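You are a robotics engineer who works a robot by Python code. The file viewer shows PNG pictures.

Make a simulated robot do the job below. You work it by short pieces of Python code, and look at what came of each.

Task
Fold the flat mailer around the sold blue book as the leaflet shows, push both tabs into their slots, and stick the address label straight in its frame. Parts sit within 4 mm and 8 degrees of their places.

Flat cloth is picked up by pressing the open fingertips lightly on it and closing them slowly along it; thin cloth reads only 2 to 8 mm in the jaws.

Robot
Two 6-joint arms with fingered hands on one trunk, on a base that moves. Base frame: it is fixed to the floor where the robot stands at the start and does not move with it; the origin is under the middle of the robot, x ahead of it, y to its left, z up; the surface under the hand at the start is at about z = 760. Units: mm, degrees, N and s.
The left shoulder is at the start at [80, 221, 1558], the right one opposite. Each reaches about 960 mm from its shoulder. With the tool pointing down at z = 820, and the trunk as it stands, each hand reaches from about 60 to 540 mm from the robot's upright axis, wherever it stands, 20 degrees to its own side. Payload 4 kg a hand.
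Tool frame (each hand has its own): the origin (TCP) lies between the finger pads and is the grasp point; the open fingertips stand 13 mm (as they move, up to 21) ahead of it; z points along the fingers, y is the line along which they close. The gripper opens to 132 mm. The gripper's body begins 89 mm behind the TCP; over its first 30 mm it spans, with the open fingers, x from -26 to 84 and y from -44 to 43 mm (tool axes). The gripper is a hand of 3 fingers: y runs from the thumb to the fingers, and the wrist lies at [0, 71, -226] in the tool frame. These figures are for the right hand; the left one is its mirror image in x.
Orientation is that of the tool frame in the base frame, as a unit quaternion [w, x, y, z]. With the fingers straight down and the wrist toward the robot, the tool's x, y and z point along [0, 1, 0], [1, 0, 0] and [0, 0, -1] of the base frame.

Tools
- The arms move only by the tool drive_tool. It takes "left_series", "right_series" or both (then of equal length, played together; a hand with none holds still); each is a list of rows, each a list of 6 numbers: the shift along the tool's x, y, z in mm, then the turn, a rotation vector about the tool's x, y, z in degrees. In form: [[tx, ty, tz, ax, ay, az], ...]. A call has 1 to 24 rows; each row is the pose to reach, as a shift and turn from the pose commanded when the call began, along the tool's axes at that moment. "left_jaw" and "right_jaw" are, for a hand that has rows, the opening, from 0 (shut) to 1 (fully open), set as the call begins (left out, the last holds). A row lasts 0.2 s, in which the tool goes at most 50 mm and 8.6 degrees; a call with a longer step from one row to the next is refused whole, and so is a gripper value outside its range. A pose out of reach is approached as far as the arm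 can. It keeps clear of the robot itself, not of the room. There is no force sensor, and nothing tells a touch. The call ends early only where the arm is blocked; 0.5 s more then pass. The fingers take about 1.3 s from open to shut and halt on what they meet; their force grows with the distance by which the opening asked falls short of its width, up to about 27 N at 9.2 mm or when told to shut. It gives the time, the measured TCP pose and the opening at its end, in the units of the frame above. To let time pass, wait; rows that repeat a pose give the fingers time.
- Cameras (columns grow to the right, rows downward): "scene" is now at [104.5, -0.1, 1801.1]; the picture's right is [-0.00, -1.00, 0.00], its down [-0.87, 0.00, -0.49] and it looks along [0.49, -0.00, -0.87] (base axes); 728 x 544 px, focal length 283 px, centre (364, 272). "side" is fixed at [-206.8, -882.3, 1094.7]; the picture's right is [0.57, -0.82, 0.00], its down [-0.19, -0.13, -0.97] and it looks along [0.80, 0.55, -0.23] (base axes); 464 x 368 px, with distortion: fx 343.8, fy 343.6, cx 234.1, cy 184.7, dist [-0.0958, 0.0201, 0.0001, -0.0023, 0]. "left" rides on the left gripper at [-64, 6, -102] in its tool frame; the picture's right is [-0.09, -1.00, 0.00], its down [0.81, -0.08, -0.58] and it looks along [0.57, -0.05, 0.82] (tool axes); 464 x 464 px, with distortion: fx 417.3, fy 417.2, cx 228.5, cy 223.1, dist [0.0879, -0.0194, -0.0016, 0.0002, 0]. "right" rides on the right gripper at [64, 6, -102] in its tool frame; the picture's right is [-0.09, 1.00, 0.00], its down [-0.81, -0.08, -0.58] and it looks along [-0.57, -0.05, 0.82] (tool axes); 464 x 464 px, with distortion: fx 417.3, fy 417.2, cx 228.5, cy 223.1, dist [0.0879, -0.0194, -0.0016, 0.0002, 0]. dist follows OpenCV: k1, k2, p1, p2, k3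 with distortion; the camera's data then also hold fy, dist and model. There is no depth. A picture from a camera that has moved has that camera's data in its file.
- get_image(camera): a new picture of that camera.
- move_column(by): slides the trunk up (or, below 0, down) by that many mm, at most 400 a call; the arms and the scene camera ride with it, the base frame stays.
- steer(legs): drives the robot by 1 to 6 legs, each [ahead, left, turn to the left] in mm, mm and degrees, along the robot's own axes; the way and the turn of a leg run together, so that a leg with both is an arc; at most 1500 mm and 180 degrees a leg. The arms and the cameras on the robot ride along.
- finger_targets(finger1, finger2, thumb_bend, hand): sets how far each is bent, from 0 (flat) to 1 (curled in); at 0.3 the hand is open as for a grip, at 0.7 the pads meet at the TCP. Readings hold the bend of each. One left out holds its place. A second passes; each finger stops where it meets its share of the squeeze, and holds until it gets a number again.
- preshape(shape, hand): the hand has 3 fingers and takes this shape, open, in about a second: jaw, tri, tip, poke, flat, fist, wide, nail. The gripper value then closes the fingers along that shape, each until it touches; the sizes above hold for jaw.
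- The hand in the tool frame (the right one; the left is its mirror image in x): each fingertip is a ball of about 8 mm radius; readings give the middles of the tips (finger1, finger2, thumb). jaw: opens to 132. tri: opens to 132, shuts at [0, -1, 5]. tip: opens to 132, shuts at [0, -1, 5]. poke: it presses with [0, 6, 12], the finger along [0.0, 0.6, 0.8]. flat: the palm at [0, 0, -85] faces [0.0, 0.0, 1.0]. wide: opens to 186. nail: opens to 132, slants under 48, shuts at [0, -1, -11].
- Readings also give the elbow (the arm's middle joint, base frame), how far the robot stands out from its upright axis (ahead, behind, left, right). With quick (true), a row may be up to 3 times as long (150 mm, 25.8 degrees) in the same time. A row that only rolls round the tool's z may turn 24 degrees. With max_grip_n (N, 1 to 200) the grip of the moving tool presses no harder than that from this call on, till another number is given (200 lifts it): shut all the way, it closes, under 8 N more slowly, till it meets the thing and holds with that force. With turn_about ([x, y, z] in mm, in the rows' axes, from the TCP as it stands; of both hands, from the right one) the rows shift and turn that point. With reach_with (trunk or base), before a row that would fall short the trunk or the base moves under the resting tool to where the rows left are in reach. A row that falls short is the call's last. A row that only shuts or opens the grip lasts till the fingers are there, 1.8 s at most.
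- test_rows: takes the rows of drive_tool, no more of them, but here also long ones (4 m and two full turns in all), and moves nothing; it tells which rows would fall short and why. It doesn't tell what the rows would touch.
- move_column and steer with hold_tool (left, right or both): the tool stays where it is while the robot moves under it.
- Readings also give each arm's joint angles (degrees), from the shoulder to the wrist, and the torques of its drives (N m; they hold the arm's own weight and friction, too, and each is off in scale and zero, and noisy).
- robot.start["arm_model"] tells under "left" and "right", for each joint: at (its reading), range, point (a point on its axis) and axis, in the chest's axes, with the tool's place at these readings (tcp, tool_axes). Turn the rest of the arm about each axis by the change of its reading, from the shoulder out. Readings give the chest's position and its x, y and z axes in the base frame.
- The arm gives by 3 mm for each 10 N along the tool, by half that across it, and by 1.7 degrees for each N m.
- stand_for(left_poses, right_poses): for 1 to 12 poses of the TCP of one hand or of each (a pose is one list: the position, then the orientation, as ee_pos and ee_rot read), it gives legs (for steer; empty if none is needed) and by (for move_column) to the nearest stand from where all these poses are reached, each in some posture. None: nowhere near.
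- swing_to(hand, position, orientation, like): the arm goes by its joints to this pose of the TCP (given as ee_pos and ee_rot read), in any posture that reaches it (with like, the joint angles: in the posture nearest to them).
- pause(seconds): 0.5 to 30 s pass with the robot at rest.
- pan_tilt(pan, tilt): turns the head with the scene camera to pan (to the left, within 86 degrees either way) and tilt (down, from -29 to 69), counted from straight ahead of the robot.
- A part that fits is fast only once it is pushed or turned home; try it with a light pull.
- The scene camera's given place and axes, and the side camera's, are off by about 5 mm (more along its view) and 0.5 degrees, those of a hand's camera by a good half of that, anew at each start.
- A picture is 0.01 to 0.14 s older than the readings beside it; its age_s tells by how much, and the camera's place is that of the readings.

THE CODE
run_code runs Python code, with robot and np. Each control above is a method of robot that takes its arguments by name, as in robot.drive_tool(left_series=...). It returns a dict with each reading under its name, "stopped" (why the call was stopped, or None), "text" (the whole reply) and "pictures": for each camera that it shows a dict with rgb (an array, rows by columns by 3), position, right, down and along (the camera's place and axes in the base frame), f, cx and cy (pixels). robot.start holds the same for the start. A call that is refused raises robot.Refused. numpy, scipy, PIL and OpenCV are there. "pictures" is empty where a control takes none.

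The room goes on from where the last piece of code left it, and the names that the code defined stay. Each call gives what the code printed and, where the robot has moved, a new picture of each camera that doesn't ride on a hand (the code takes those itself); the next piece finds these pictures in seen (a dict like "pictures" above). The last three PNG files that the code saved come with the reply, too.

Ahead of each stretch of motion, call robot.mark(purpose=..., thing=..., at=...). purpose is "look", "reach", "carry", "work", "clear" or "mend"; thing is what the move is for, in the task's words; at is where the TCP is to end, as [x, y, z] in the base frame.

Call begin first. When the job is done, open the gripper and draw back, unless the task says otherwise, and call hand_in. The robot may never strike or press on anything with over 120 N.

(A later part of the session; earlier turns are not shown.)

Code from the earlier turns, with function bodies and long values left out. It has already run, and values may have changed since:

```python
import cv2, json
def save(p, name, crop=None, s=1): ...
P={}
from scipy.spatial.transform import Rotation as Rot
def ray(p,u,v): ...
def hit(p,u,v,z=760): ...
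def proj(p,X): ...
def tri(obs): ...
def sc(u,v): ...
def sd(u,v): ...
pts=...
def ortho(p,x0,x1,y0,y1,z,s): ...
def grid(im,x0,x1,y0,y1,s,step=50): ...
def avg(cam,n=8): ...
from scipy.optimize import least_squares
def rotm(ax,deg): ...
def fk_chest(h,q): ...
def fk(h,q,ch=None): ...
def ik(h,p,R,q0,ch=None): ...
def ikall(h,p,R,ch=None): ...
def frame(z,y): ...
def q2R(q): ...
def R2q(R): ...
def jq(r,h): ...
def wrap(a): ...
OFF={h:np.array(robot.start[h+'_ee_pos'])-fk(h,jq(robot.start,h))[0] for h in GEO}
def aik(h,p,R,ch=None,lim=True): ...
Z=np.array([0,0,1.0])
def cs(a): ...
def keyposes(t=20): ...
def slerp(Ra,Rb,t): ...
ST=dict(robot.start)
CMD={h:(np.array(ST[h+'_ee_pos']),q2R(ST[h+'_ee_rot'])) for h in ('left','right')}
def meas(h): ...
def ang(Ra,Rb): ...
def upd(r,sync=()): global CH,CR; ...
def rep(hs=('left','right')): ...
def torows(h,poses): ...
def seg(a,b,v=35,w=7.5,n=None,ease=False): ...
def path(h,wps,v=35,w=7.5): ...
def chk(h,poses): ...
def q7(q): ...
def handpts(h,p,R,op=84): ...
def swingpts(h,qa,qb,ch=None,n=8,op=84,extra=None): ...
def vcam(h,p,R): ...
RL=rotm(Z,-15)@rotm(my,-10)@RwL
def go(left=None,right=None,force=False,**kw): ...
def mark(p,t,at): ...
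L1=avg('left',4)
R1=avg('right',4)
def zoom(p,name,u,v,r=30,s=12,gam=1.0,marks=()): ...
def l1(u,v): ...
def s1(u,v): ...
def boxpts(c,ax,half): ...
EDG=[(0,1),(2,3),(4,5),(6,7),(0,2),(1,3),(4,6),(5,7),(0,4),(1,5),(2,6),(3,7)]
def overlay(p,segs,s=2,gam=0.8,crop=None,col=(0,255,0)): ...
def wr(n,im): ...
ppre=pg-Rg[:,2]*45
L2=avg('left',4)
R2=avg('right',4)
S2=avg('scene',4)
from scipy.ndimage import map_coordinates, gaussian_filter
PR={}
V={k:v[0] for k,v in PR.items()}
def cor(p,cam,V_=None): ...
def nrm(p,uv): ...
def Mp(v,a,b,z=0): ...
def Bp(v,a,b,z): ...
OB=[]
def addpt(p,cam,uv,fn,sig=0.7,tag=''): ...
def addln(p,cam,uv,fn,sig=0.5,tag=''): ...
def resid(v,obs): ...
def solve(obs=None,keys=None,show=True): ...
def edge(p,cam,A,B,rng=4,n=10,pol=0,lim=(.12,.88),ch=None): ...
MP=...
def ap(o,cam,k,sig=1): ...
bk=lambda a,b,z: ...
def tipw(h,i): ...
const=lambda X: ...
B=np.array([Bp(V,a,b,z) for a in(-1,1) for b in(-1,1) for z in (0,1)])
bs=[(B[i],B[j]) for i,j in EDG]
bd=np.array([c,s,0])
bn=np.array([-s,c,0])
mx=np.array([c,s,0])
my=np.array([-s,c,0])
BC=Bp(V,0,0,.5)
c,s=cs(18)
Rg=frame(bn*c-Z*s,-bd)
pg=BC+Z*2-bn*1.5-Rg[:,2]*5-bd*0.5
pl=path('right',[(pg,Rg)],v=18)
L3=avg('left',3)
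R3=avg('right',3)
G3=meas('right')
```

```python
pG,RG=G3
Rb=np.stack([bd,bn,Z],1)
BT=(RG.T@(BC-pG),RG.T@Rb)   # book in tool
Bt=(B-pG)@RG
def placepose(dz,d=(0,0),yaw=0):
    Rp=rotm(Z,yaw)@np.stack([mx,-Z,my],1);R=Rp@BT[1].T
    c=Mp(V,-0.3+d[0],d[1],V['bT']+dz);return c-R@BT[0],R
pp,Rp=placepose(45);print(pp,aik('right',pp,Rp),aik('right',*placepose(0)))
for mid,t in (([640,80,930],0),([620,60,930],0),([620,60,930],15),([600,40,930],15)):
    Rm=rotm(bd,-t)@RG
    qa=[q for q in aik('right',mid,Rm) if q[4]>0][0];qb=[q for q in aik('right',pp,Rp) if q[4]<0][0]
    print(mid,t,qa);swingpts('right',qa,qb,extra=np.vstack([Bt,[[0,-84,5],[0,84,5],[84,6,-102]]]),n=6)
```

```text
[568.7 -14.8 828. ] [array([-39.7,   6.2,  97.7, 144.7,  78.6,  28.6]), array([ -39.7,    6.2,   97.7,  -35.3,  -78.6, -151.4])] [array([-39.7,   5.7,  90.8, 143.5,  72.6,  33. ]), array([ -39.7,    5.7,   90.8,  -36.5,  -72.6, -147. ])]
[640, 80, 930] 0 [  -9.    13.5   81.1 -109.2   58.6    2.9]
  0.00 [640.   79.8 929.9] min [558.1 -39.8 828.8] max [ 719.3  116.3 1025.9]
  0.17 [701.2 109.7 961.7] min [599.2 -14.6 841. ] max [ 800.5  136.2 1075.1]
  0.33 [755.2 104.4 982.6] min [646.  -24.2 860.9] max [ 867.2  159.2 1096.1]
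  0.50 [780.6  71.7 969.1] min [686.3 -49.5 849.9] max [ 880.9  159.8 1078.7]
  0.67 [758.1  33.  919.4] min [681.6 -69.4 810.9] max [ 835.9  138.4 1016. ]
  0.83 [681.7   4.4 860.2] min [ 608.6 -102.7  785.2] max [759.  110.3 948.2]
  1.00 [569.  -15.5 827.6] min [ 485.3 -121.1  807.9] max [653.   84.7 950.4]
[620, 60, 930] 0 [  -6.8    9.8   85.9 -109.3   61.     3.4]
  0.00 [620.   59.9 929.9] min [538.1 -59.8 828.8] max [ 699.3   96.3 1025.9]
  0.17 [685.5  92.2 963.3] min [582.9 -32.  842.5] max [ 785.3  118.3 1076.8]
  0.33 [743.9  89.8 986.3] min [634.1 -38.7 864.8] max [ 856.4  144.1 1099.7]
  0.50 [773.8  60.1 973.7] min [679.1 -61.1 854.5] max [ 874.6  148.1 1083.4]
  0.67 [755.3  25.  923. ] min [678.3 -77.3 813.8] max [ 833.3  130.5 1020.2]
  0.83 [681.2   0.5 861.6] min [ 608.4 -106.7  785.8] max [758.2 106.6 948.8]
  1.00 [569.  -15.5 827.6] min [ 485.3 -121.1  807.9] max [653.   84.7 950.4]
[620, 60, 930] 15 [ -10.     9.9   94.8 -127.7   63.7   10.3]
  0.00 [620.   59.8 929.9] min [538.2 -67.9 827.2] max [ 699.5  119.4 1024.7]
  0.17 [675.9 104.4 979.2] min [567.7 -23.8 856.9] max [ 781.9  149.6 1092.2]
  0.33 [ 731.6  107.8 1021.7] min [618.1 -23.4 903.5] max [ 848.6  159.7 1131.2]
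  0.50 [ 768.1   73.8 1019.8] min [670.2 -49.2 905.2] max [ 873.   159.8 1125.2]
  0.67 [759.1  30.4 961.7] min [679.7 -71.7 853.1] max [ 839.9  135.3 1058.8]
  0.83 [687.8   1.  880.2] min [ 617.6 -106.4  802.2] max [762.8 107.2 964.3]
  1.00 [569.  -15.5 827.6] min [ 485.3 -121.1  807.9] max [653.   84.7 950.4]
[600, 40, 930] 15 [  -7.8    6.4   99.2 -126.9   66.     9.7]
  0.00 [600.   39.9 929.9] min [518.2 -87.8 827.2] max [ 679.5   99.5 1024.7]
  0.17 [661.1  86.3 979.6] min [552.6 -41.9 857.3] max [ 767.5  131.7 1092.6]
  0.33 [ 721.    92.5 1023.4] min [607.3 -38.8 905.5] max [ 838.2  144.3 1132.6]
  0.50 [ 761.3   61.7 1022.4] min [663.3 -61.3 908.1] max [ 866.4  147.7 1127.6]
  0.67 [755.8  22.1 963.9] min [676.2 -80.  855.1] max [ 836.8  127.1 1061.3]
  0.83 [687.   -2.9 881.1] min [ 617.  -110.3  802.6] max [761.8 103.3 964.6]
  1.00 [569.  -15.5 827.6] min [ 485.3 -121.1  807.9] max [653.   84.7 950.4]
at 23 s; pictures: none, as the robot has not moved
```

```python
def wristpath(h,qa,qb,posfn,n,ufn=lambda u:u):
    out=[];qs=[];q3=qa[:3].copy()
    for u in np.arange(1,n+1)/n:
        w=qa[3:]+(qb[3:]-qa[3:])*ufn(u);p=posfn(u)
        q3=least_squares(lambda x:fk(h,np.r_[x,w])[0]+OFF[h]-p,q3).x
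        R=fk(h,np.r_[q3,w])[1];U,_,Vt=np.linalg.svd(R);out.append((p,U@Vt));qs.append(np.r_[q3,w])
    return out,np.array(qs)
def bez(*Ps):
    Ps=[np.array(p,float) for p in Ps]
    def f(u):
        Q=Ps
        while len(Q)>1: Q=[a*(1-u)+b*u for a,b in zip(Q[:-1],Q[1:])]
        return Q[0]
    return f
p1=CMD['right'][0]+[-5,-3,25]
qa=[q for q in aik('right',p1,Rg) if q[4]>0][0];qb=[q for q in aik('right',pp,Rp) if q[4]<0][0]
pl,qs=wristpath('right',qa,qb,bez(p1,[670,90,930],[620,20,930],pp),22)
pl[-1]=(pp,Rp);pl=[(p1,Rg)]+pl
prev=CMD['right']
for (p,R),q in zip(pl,np.vstack([qa,qs])):
    H=p+np.vstack([Bt,[[84,6,-102]]])@R.T
    print(p,q,'step %.0f %.1f'%(np.linalg.norm(p-prev[0]),ang(R,prev[1])),H.min(0),H.max(0));prev=(p,R)
print(robot.test_rows(right_series=torows('right',pl))['text'])
```

```text
[716.3 142.4 888.3] [-14.1  31.6  46.3 -97.8  49.6 -16.1] step 26 0.0 [646.1  22.8 786.7] [778.6 179.  984.6]
[709.9 135.2 893.7] [-14.5  23.3  59.8 -95.   43.8 -22.2] step 11 11.5 [623.7  13.5 781.3] [790.1 167.5 999.7]
[703.6 127.7 898.6] [-15.1  17.2  68.8 -92.1  38.  -28.4] step 11 9.0 [608.1   3.7 780.7] [ 794.8  158.2 1009.3]
[697.1 120.1 902.9] [-16.1  12.2  75.8 -89.3  32.1 -34.5] step 11 7.7 [596.5  -6.2 782.1] [ 795.2  150.6 1016. ]
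[690.7 112.4 906.5] [-17.3   7.9  81.5 -86.4  26.3 -40.7] step 11 6.8 [586.  -15.8 784.4] [ 794.3  144.7 1020.6]
[684.2 104.6 909.6] [-18.8   4.1  86.3 -83.6  20.5 -46.8] step 11 6.1 [577.1 -24.9 786.9] [ 791.6  146.4 1023.8]
[677.6  96.7 911.9] [-20.5   0.9  90.4 -80.8  14.7 -53. ] step 11 5.6 [569.9 -33.5 789.3] [ 786.9  147.7 1025.7]
[671.   88.7 913.5] [-22.4  -1.8  94.  -77.9   8.8 -59.1] step 10 5.2 [564.1 -41.4 791.4] [ 780.6  148.3 1026.5]
[664.4  80.8 914.3] [-24.4  -4.2  97.3 -75.1   3.  -65.3] step 10 4.9 [559.4 -48.6 793. ] [ 773.   148.2 1026.2]
[657.8  72.9 914.4] [-26.5  -6.1 100.1 -72.3  -2.8 -71.4] step 10 4.8 [555.3 -55.1 794.1] [ 764.3  147.3 1024.8]
[651.1  65.  913.6] [-28.7  -7.6 102.7 -69.4  -8.6 -77.6] step 10 4.7 [551.8 -60.9 794.7] [ 754.9  145.5 1022.3]
[644.4  57.2 912. ] [-30.8  -8.7 105.  -66.6 -14.5 -83.7] step 10 4.6 [548.6 -66.  794.9] [ 745.   143.  1018.4]
[637.6  49.5 909.5] [-32.8  -9.5 107.  -63.7 -20.3 -89.9] step 11 4.7 [545.6 -70.4 794.8] [ 734.6  139.7 1013. ]
[630.8  42.  906.1] [-34.7  -9.8 108.7 -60.9 -26.1 -96.1] step 11 4.8 [542.5 -74.  794.5] [ 724.1  135.7 1006. ]
[624.   34.6 901.7] [ -36.4   -9.7  110.   -58.1  -32.  -102.2] step 11 5.1 [539.2 -76.9 794. ] [713.4 131.  997.2]
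[617.2  27.4 896.3] [ -37.8   -9.3  111.   -55.2  -37.8 -108.4] step 11 5.3 [535.7 -78.9 793.7] [702.8 125.8 986.3]
[610.3  20.5 889.9] [ -39.    -8.4  111.5  -52.4  -43.6 -114.5] step 12 5.7 [531.7 -80.2 793.6] [692.3 120.  973.2]
[603.5  13.8 882.4] [ -39.8   -7.1  111.5  -49.5  -49.4 -120.7] step 12 6.1 [527.2 -85.8 793.9] [682.1 113.7 957.7]
[596.6   7.4 873.9] [ -40.4   -5.5  110.8  -46.7  -55.3 -126.8] step 13 6.5 [522.2 -93.  794.7] [672.3 107.  957.3]
[589.6   1.3 864.2] [ -40.6   -3.3  109.4  -43.9  -61.1 -133. ] step 13 7.1 [516.4 -99.1 796.4] [663.   99.9 959.3]
[582.7  -4.4 853.3] [ -40.5   -0.7  107.   -41.   -66.9 -139.1] step 14 7.9 [ 510.  -106.4  799. ] [654.2  94.5 959.3]
[575.7  -9.8 841.2] [ -40.2    2.4  103.3  -38.2  -72.7 -145.3] step 15 8.8 [ 502.8 -114.2  802.8] [645.9  90.4 956.8]
[568.7 -14.8 828. ] [ -39.8    6.2   97.8  -35.3  -78.6 -151.4] step 16 10.1 [ 495.3 -120.4  808.2] [637.8  85.4 950.8]
every row is in reach
right fingertips at the last pose, as now bent (base frame): [[496.0, -32.0, 826.0], [494.0, -9.0, 820.0], [638.0, -11.0, 824.0]]
at 23 s; pictures: scene, side
```

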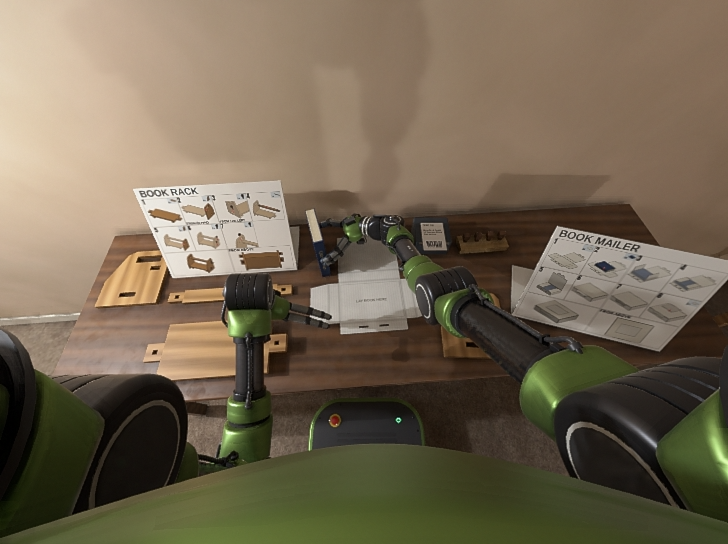

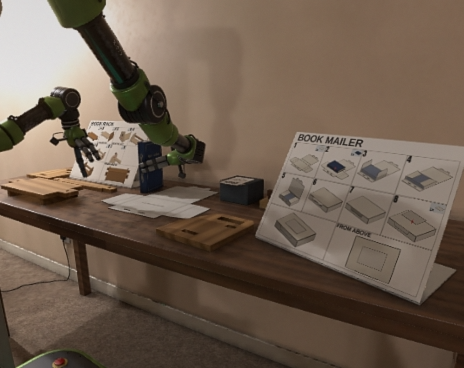

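```python
def resample(pl,start,n,ease=0.35):
    A=[start]+pl;d=np.array([max(np.linalg.norm(a[0]-b[0])/40,ang(a[1],b[1])/7.5) for a,b in zip(A[:-1],A[1:])]);S=np.r_[0,np.cumsum(d)]
    us=np.arange(1,n+1)/n;us=(1-ease)*us+ease*us*us*(3-2*us);out=[]
    for s_ in us*S[-1]:
        i=min(np.searchsorted(S,s_)-1,len(d)-1);t=min(1,max(0,(s_-S[i])/max(d[i],1e-9)))
        out.append((A[i][0]*(1-t)+A[i+1][0]*t,slerp(A[i][1],A[i+1][1],t)))
    return out
def steps(h,pl):
    A=[CMD[h]]+pl;return max(np.linalg.norm(a[0]-b[0]) for a,b in zip(A[:-1],A[1:])),max(ang(a[1],b[1]) for a,b in zip(A[:-1],A[1:]))
pp,Rp=placepose(35)
p1=CMD['right'][0]+[-5,-3,32]
qa=[q for q in aik('right',p1,Rg) if q[4]>0][0];qb=[q for q in aik('right',pp,Rp) if q[4]<0][0]
pl,qs=wristpath('right',qa,qb,bez(p1,[675,95,945],[610,10,940],pp),66);pl[-1]=(pp,Rp)
pl=[(CMD['right'][0]+[-1,-1,12],Rg),(p1,Rg)]+resample(pl,(p1,Rg),22,0.2)
print(steps('right',pl),min((p+Bt@R.T)[:,2].min() for p,R in pl[2:]))
assert steps('right',pl)[1]<8.5
ll=seg(CMD['left'],(np.array([470,205,885.]),RL),n=12,ease=True)
assert chk('left',ll)
mark('carry','blue book',placepose(0)[0])
go(left=ll,right=pl);rep()
L4=avg('left',4);R4=avg('right',4);S4=avg('scene',4);G4=meas('right')
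B4=G4[0]+Bt@G4[1].T;bs=[(B4[i],B4[j]) for i,j in EDG]
fr=[(MP[a](V),MP[b](V)) for a,b in (('f1','f2'),('f2','f3'),('f3','f4'),('f4','f1'))]
wr('a.png',overlay(cor(L4,'left'),bs+fr));wr('b.png',overlay(cor(R4,'right'),bs+fr,gam=0.7))
```

```text
(np.float64(20.493901531919196), np.float64(7.205664558733232)) 789.2678633605624
left 12 rows; end q [   8.4  -13.4  130.3   -6.5 -104.2 -110.4] bad []
left t 28.2 p [471.3 205.8 882.8] err [ 1.3  0.8 -2.2] ang 0.2 w 131.9 q [   9.   -13.2  129.4   -6.2 -103.4 -110.7] 
   tau [2.3 5.  6.7 0.3 0.3 0.3] bend [0.3, 0.3, 0.3] tips [[-12.0, 73.5, 4.9], [12.2, 74.1, 4.9], [0.1, -75.0, 3.7]]
right t 28.2 p [568.7 -14.5 816.6] err [-0.   0.3 -1.4] ang 0.2 w 124.0 q [ -39.7    6.3   95.6  -35.5  -76.9 -150. ] 
   tau [ 0.1 14.1  9.3 -0.9  0.2 -0.2] bend [0.3, 0.29, 0.34] tips [[11.7, 73.2, 4.8], [-12.3, 75.1, 3.9], [-0.6, -68.3, 3.8]]
at 28 s; pictures: scene, side, a.png, b.png
```

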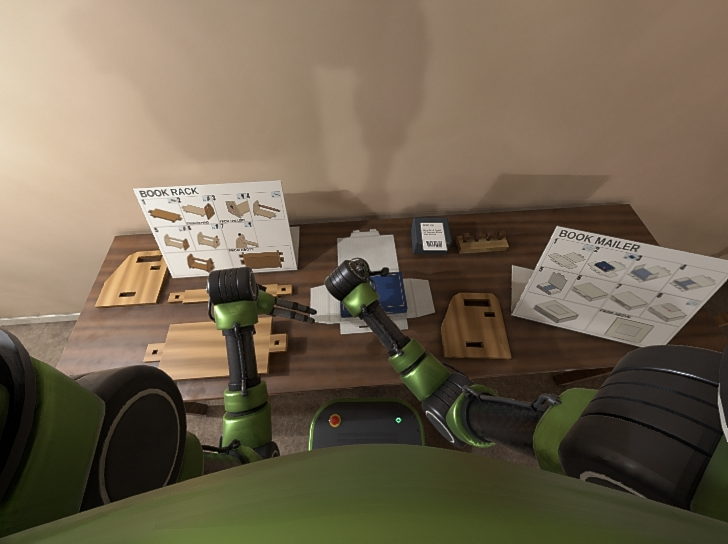

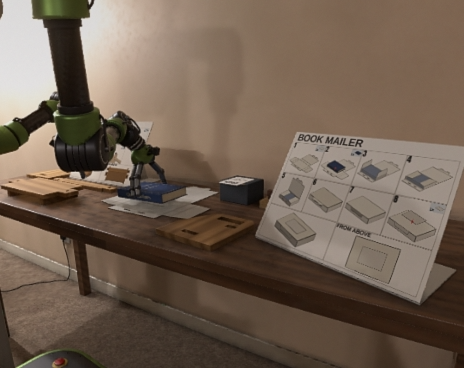

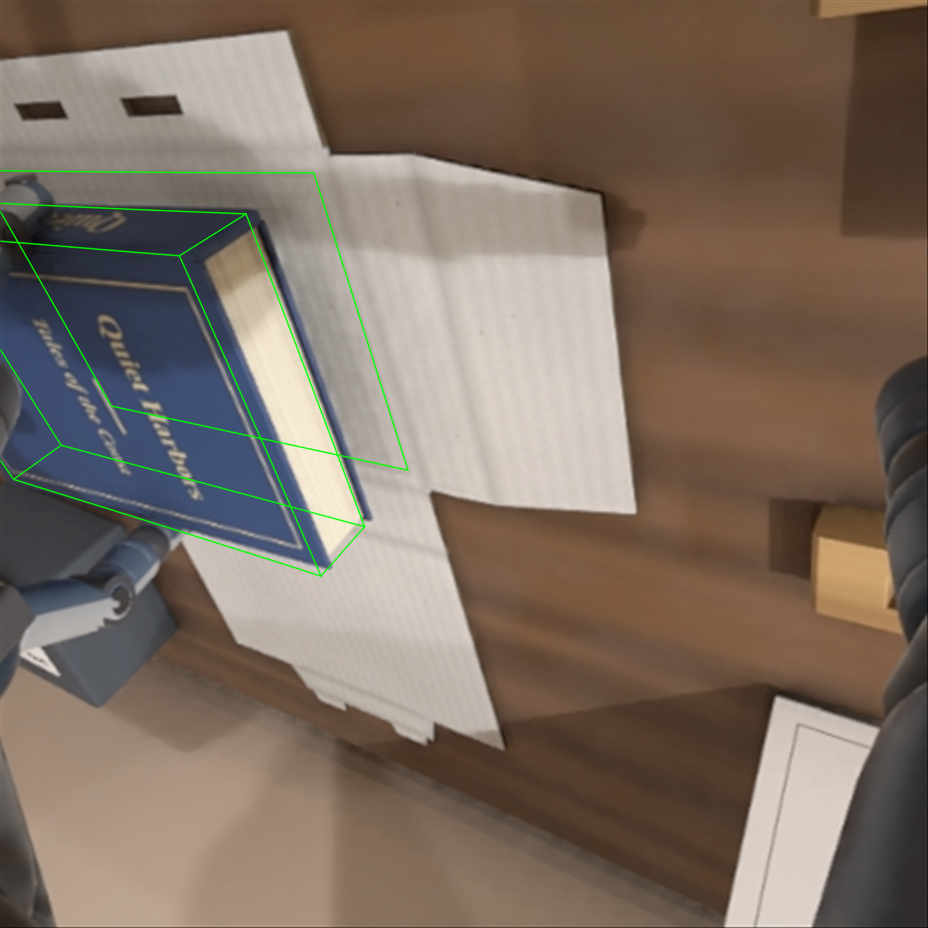

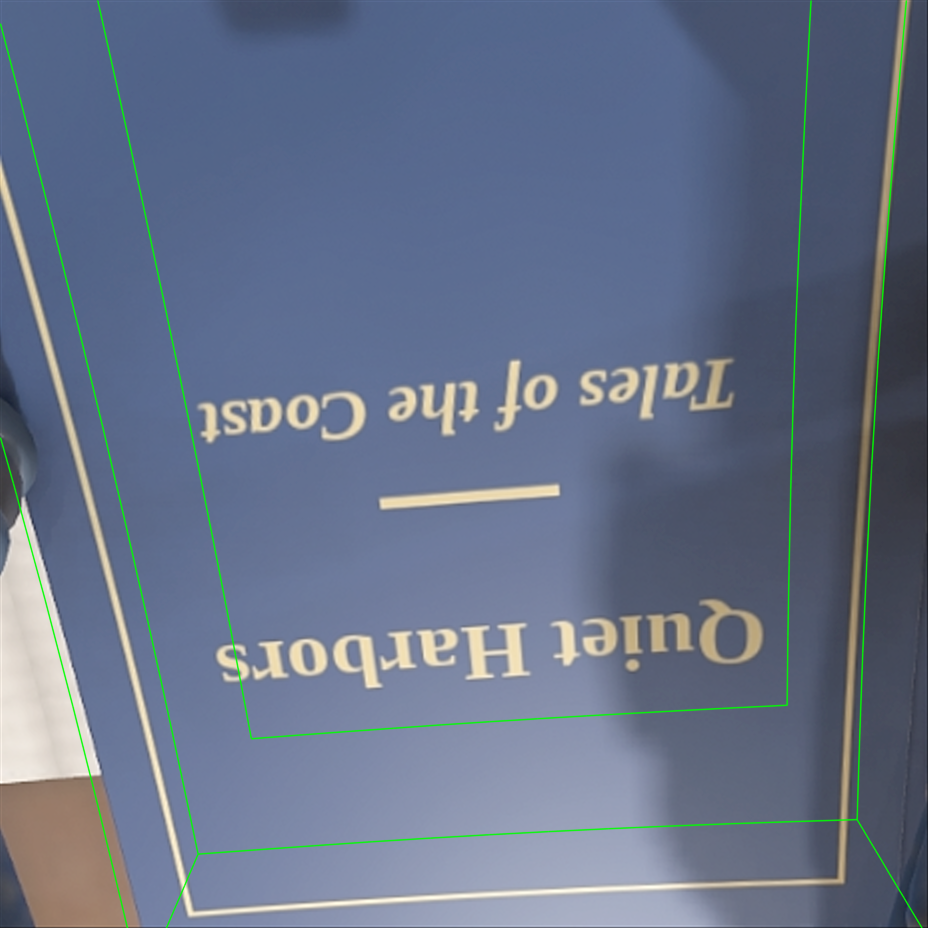

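```python
def addP(**kw):
    for k,v in kw.items(): PR[k]=v;V.setdefault(k,v[0])
def mline(p,cam,fa,fb,tag,rng=3,n=8,lim=(.12,.88),pol=0,sig=.5,ch=None,obs=None):
    e=edge(p,cam,fa(V),fb(V),rng,n,pol,lim,ch)
    if len(e)>=2:
        addln(p,cam,e,lambda v:(fa(v),fb(v)),sig,tag)
    return e
addP(g1=(-55,4),g2=(57,4),g3=(91,4),**{'k'+k:(0,5) for k in 'xyzabc'})
mp=lambda fa,fb:(lambda v:Mp(v,fa(v),fb(v)))
bcFL=lambda v:Mp(v,v['D'],v['W']);bcFR=lambda v:Mp(v,v['D'],-v['W']);bcNL=lambda v:Mp(v,-v['D'],v['W']);bcNR=lambda v:Mp(v,-v['D'],-v['W'])
for p in (L2,L4):
    mline(p,'left',MP['frontL'],MP['frontR'],'front',lim=(.05,.9));mline(p,'left',MP['wLn'],MP['wLf'],'wL');mline(p,'left',MP['frontL'],bcNL,'fl',n=4,lim=(.2,.8))
    mline(p,'left',bcFR,MP['lidR'],'lidRs',lim=(.1,.9) if p is L2 else (.6,.9))
    mline(p,'left',MP['lidL'],MP['lidR'],'lidend',n=3,lim=(.8,.95))
mline(L4,'left',bcFL,MP['lidL'],'lidLs');mline(L4,'left',MP['lidL'],MP['lidR'],'lidend',n=3,lim=(.05,.2))
mline(L2,'left',MP['frontR'],bcNR,'fr',n=4,lim=(.2,.8));mline(L2,'left',MP['wRn'],MP['wRf'],'wR',lim=(.5,.9),n=4)
addpt(L4,'left',(602/2,193/2),MP['wLn'],.7);addpt(L4,'left',(635/2,513/2),MP['wLf'],.7);addpt(L4,'left',(430/2,491/2),bcFL,1);addpt(L4,'left',(327/2,148/2),bcNL,1.5)
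def Bs(v,a,b,z): # standing book, mm from its middle
    c,s=cs(v['ba']);return np.array([v['bx']+a*c-b*s,v['by']+a*s+b*c,v['zt']+v['bH']/2+z])
c4=G4[0]+G4[1]@BT[0];Rb4=G4[1]@BT[1]
def Bh(v,a,b,z): return c4+np.array([v['kx'],v['ky'],v['kz']])+Rot.from_rotvec(np.radians([v['ka'],v['kb'],v['kc']])).as_matrix()@Rb4@np.array([a,b,z])
g=lambda F,k,z:(lambda v:F(v,v[k],-v['bT'],v['g3']*z))
addpt(R2,'right',(197/2,716/2),g(Bs,'g2',1),.5);addpt(R2,'right',(711/2,684/2),g(Bs,'g1',1),.5)
addln(R2,'right',[(42/2,0)],lambda v:(g(Bs,'g2',1)(v),g(Bs,'g2',-1)(v)),.5);addln(R2,'right',[(715/2,0)],lambda v:(g(Bs,'g1',1)(v),g(Bs,'g1',-1)(v)),.5)
addpt(R4,'right',(191/2,915/2),g(Bh,'g2',1),.5);addpt(R4,'right',(841/2,881/2),g(Bh,'g1',1),.5)
addln(R4,'right',[(0,166/2)],lambda v:(g(Bh,'g2',1)(v),g(Bh,'g2',-1)(v)),.6);addln(R4,'right',[(904/2,0)],lambda v:(g(Bh,'g1',1)(v),g(Bh,'g1',-1)(v)),.6)
addP(r1=(-15,4),r2=(15,4),r3=(25,6))
for F,p,u1,u2 in ((Bs,R2,(484,358),(347,369)),(Bh,R4,(559,490),(380,504))):
    addpt(p,'right',np.array(u1)/2,lambda v,F=F:F(v,v['r1'],-v['bT'],v['r3']),.5);addpt(p,'right',np.array(u2)/2,lambda v,F=F:F(v,v['r2'],-v['bT'],v['r3']),.5)
addpt(L4,'left',(188/2,290/2),g(Bh,'g1',1),.6);addpt(L4,'left',(301/2,547/2),g(Bh,'g2',1),.6)
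addln(L4,'left',[(5,274/2)],lambda v:(g(Bh,'g1',1)(v),g(Bh,'g1',-1)(v)),.7)
addpt(L4,'left',(372/2,517/2),lambda v:Bh(v,v['bD'],v['bT'],v['bH']/2),1);addpt(L4,'left',(327/2,570/2),lambda v:Bh(v,v['bD'],-v['bT'],v['bH']/2),1)
addpt(L4,'left',(259/2,210/2),lambda v:Bh(v,-v['bD'],v['bT'],v['bH']/2),1.5)
solve()
B4=np.array([Bh(V,a*V['bD'],b*V['bT'],z*V['bH']/2) for a in(-1,1) for b in(-1,1) for z in (-1,1)]);bs=[(B4[i],B4[j]) for i,j in EDG]
print(B4)
wr('a.png',overlay(cor(L4,'left'),bs,4,crop=(0,0,330,390)))
def mortho(p,cam,a0,a1,b0,b1,z=0,s=4,step=10):
    A=np.arange(a1,a0,-1/s);Bv=np.arange(b1,b0,-1/s);Y,X=np.meshgrid(Bv,A);o=Mp(V,0,0,z);ex=Mp(V,1,0,z)-o;ey=Mp(V,0,1,z)-o
    uv=proj(cor(p,cam),o+X.reshape(-1,1)*ex+Y.reshape(-1,1)*ey).reshape(*X.shape,2).astype(np.float32)
    return grid(cv2.remap(p['rgb'],uv[...,0],uv[...,1],cv2.INTER_CUBIC),a0,a1,b0,b1,s,step)
wr('b.png',mortho(L4,'left',50,300,-120,150,0,4.5));wr('c.png',mortho(L1,'left',-115,120,-120,210,0,4))
```

```text
lefttx=0.82(0.8) leftrx=-0.03(0.1) leftty=3.60(0.8) leftry=0.09(0.1) lefttz=-3.05(0.9) leftrz=0.11(0.1) righttx=1.13(0.7) rightrx=-0.08(0.1) rightty=2.84(0.9) rightry=0.07(0.2) righttz=1.17(0.7) rightrz=-0.10(0.1) scenetx=-2.56(3.3) scenerx=0.05(0.2) scenety=0.51(3.2) scenery=-0.16(0.2) scenetz=1.31(2.7) scenerz=0.30(0.2) sidetx=-0.71(4.8) siderx=-0.11(0.2) sidety=-0.19(4.7) sidery=0.32(0.2) sidetz=-6.99(6.9) siderz=-0.02(0.3) zt=760.72(0.7) th=2.03(0.5) mx=566.62(0.5) my=-17.12(0.6) ma=4.01(0.1) W=104.63(0.3) D=71.93(0.7) Hf=34.15(0.8) Wo=198.32(0.4) Do=58.20(0.2) Lb=258.34(0.9) bx=720.30(0.4) by=151.57(0.8) ba=16.66(0.3) bD=64.02(0.3) bT=14.55(0.3) bH=198.05(1.0) fW=97.68(0.5) fD=63.17(0.4) fx=-1.09(0.4) g1=-51.48(0.3) g2=55.39(0.3) g3=89.49(0.5) kx=0.10(0.5) ky=-0.29(0.4) kz=-1.92(0.7) ka=-1.69(0.2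) kb=-0.50(0.2) kc=-0.08(0.1) r1=-10.58(0.2) r2=14.87(0.2) r3=18.02(0.7)
big: [('wLn', 'left', np.float64(1.8)), ('f3', 'left', np.float64(1.9)), ('lidR', 'scene', np.float64(3.3)), ('bk', 'right', np.float64(3.9)), ('', 'left', np.float64(1.8))]
[[ 509.6 -120.4  825.9]
 [ 495.6   77.1  820.5]
 [ 509.8 -121.2  796.8]
 [ 495.8   76.3  791.4]
 [ 637.3 -111.3  826.4]
 [ 623.4   86.1  821.1]
 [ 637.5 -112.1  797.3]
 [ 623.6   85.4  792. ]]
at 28 s; pictures: a.png, b.png, c.png
```

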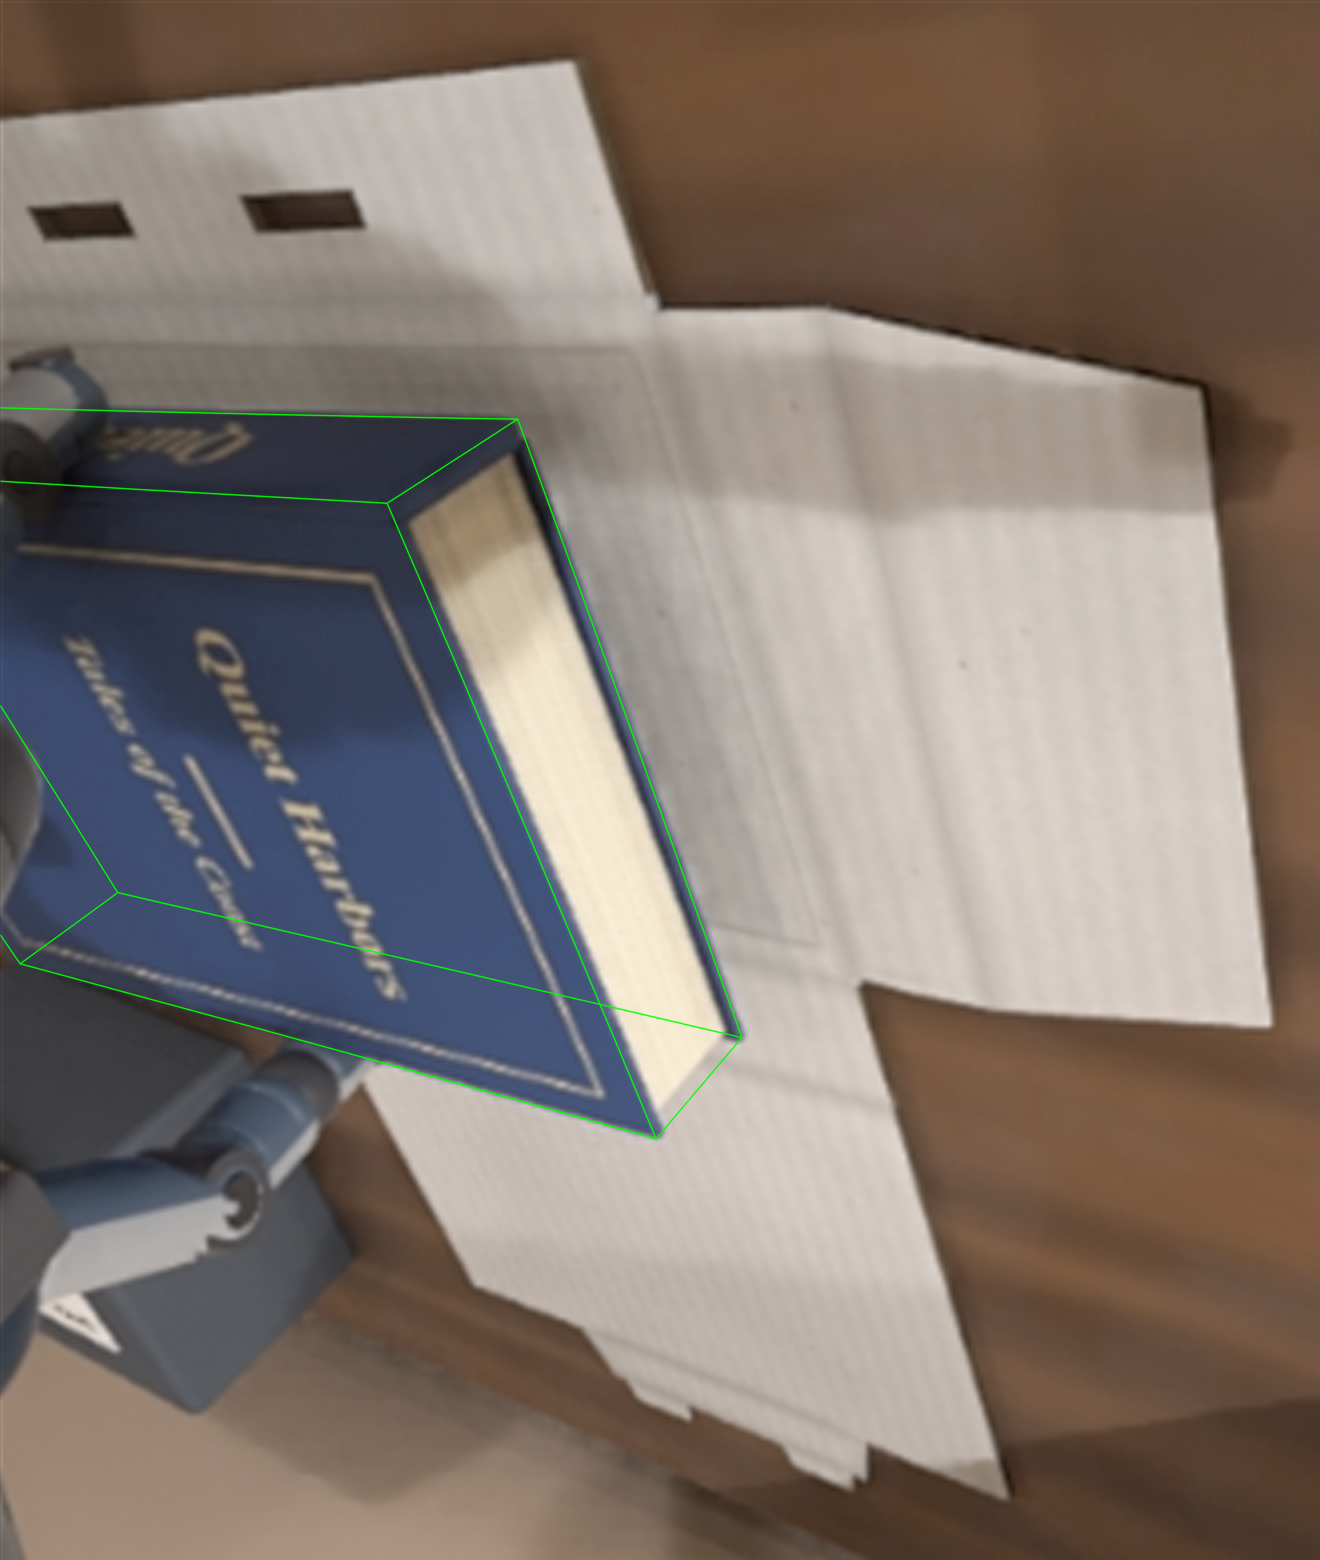

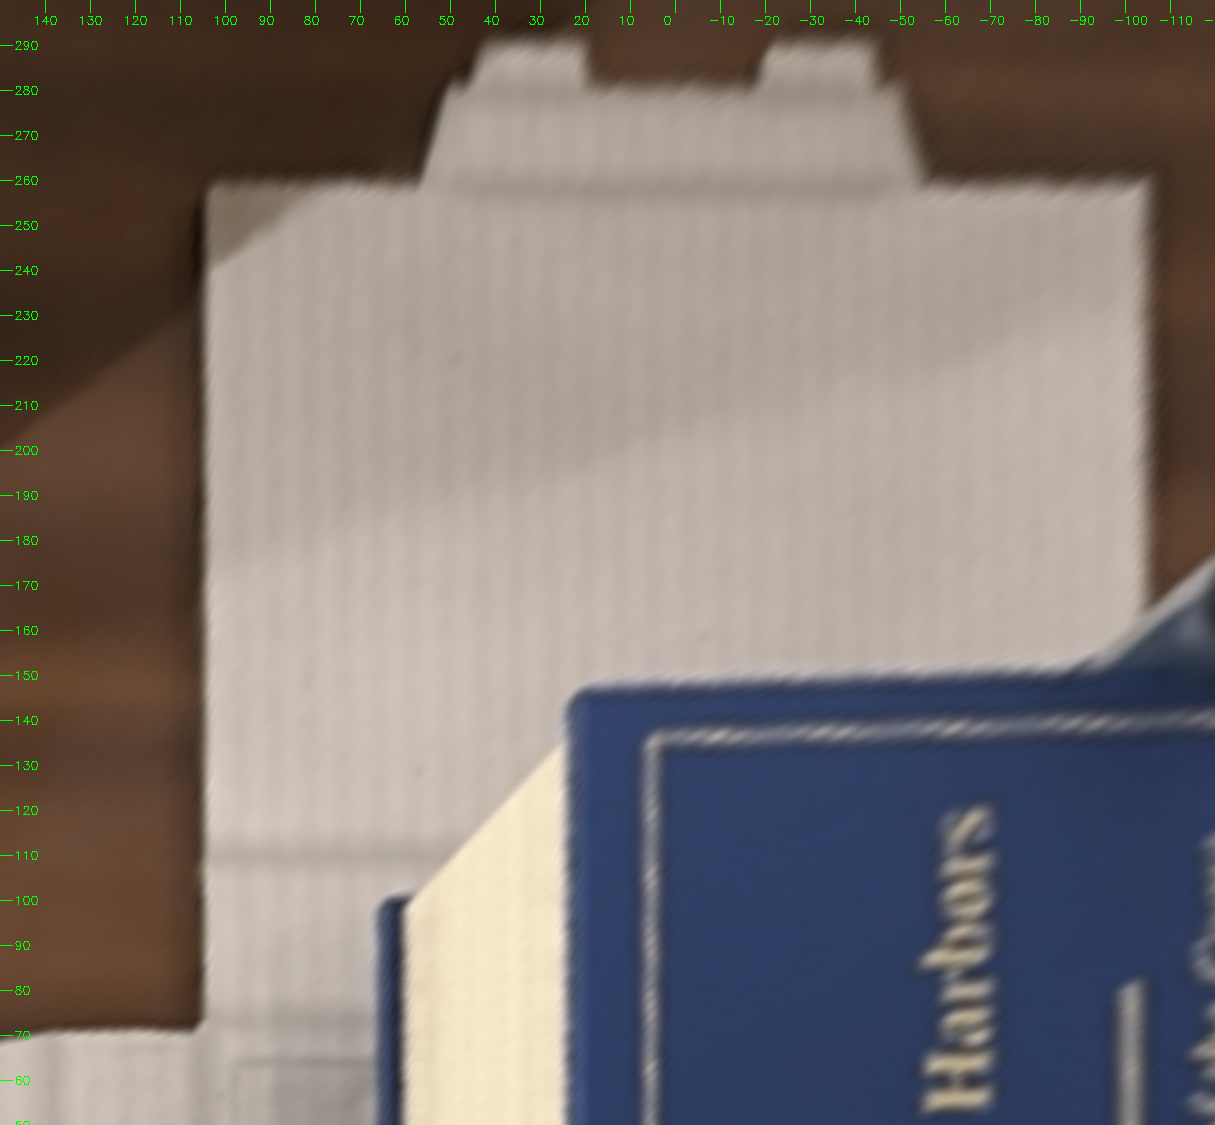

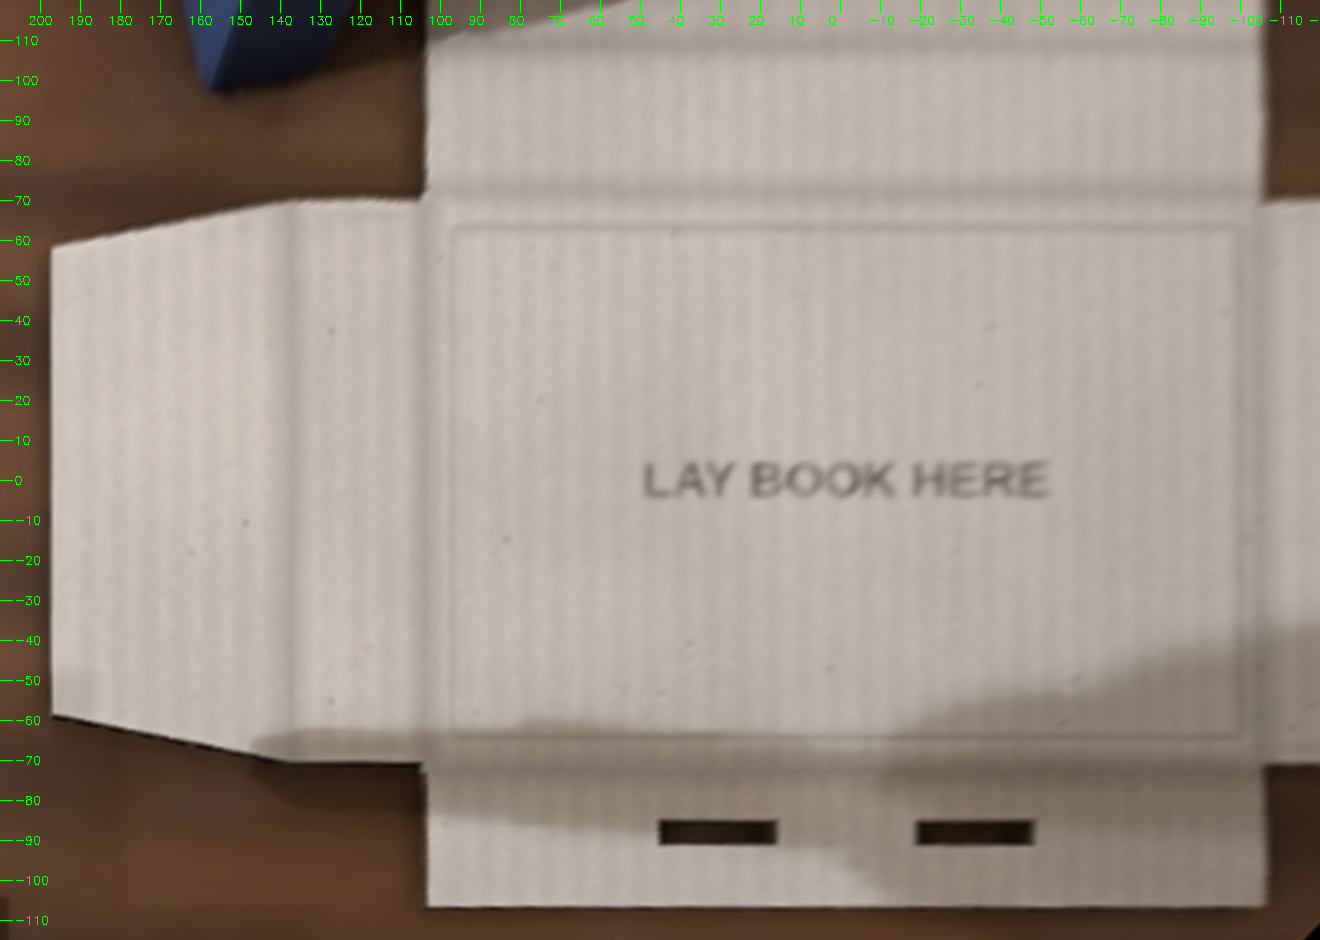

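```python
cB=Bh(V,0,0,0);RB=np.stack([Bh(V,1,0,0)-cB,Bh(V,0,1,0)-cB,Bh(V,0,0,1)-cB],1)
BT=(G4[1].T@(cB-G4[0]),G4[1].T@RB)
c,s=cs(V['ma']);mx=np.array([c,s,0]);my=np.array([-s,c,0])
pp,Rp=placepose(0.5);print(pp)
pl=path('right',[(pp+Z*8,Rp,14),(pp,Rp,4)])
mark('carry','blue book',pp)
go(right=pl);rep(['right'])
L5=avg('left',4)
Bm=np.array([Mp(V,a*V['bD'],b*V['bH']/2,z*2*V['bT']) for a in(-1,1) for b in(-1,1) for z in (0,1)]);bs=[(Bm[i],Bm[j]) for i,j in EDG]
wr('a.png',overlay(cor(L5,'left'),bs,4,crop=(0,0,330,300)))
```

```text
[568.5 -14.3 785.5]
right t 29.4 p [568.3 -13.8 786.1] err [-0.2  0.5  0.6] ang 0.4 w 124.0 q [ -39.2    5.6   91.6  -35.1  -72.2 -146.8] 
   tau [-0.6 11.4  7.5 -0.4  0.3  0.1] bend [0.3, 0.29, 0.34] tips [[11.7, 73.2, 4.8], [-12.3, 75.1, 3.9], [-0.6, -68.3, 3.8]]
at 29 s; pictures: scene, side, a.png
```

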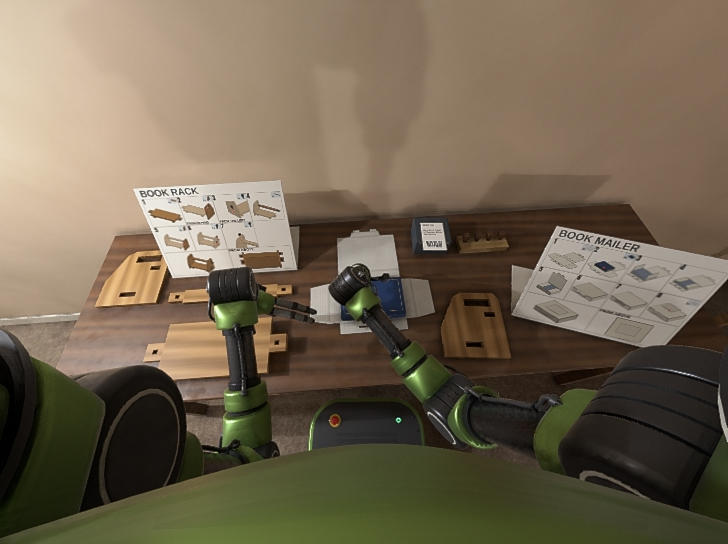

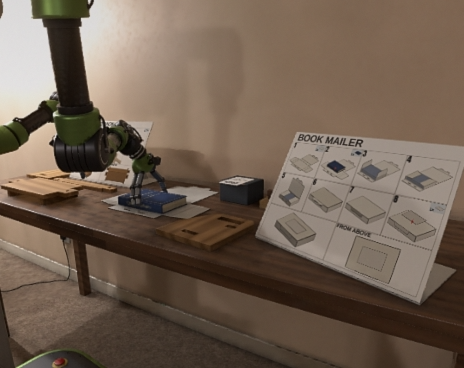

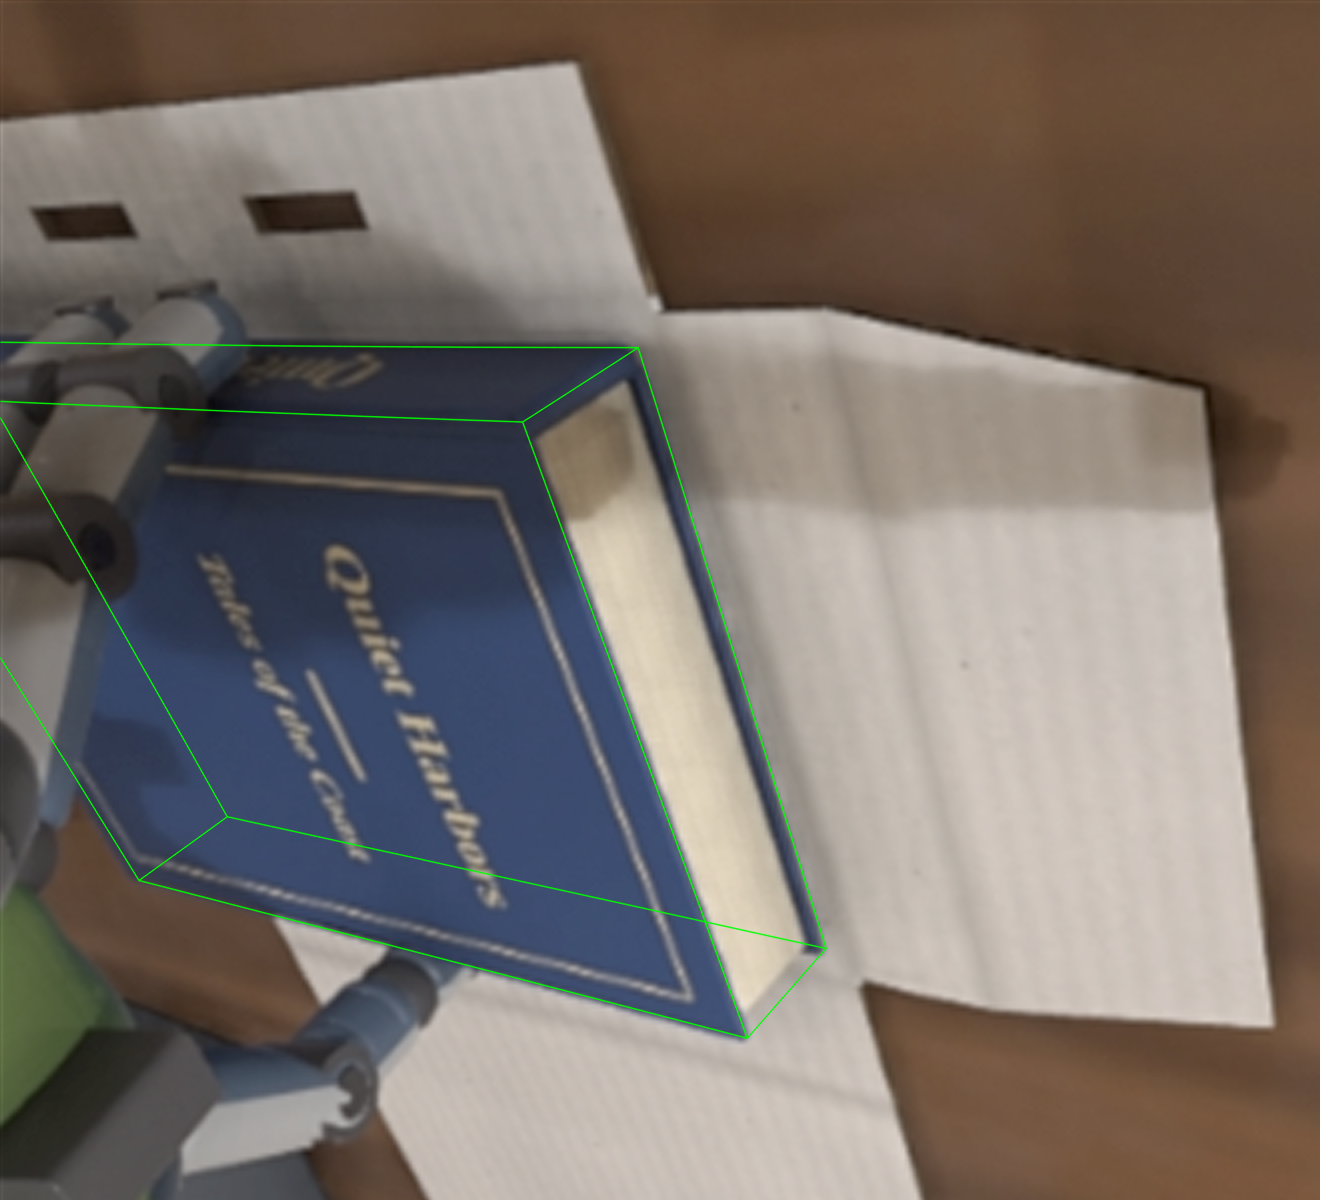

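```python
def wingR(sg,t):
    c,s=cs(t);return frame(-Z*c-sg*my*s,-sg*my)
mark('clear','blue book',CMD['right'][0]+Z*45)
go(right=[CMD['right']],right_jaw=0.82)
hR=(Mp(V,0,-182,62),wingR(-1,25));hL=(Mp(V,0,182,62),wingR(1,25))
p0,R0=CMD['right'];up=(p0+[0,3,45],R0)
dense=seg(CMD['right'],up,v=5)+[(bez(up[0],up[0]+[0,-40,45],hR[0]+[0,20,60],hR[0])(u),slerp(R0,hR[1],u)) for u in np.arange(1,41)/40]
pr_=resample(dense,CMD['right'],17,0.3)
pl_=[CMD['left']]*5+seg(CMD['left'],hL,n=12,ease=True)
print(steps('right',pr_));assert chk('right',pr_) and chk('left',pl_) and steps('right',pr_)[1]<8.5
mark('reach','side wings of the mailer',hR[0])
go(left=pl_,right=pr_)
upd(robot.preshape(shape='nail',hand='left'));upd(robot.preshape(shape='nail',hand='right'))
go(left=[CMD['left']],right=[CMD['right']],left_jaw=46/132,right_jaw=46/132)
rep()
L6=avg('left',4);R6=avg('right',4);G6={h:meas(h) for h in CMD};T6={h:np.array(ST[h+'_fingertips']) for h in CMD}
wr('a.png',overlay(L6,[],2.5));wr('b.png',overlay(R6,[],2.5))
```

```text
(np.float64(24.79806628448629), np.float64(7.118016376474383))
right 17 rows; end q [   1.3    5.3  101.2  -15.4 -104.7  -99.5] bad []
left 17 rows; end q [  -3.8    1.   106.4  -15.8 -109.   -87.1] bad []
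left t 39.8 p [554.8 165.5 822.4] err [ 0.9  1.1 -2.4] ang 0.1 w 44.1 q [  -3.6    1.   106.   -15.6 -108.2  -87.1] 
   tau [1.7 9.4 7.  0.1 0.1 0.4] bend [0.6, 0.6, 0.48] tips [[-12.3, 30.0, -10.7], [11.4, 30.5, -10.9], [0.5, -30.3, -12.1]]
right t 39.8 p [ 578.9 -198.6  825.2] err [-0.4  0.1  0.4] ang 0.1 w 46.8 q [   1.2    5.5  101.2  -15.5 -104.7  -99.4] 
   tau [-0.  10.9  7.3 -0.1 -0.1  0.1] bend [0.6, 0.59, 0.48] tips [[12.1, 31.1, -10.9], [-11.3, 30.7, -11.0], [-0.2, -32.4, -12.0]]
at 40 s; pictures: scene, side, a.png, b.png
```

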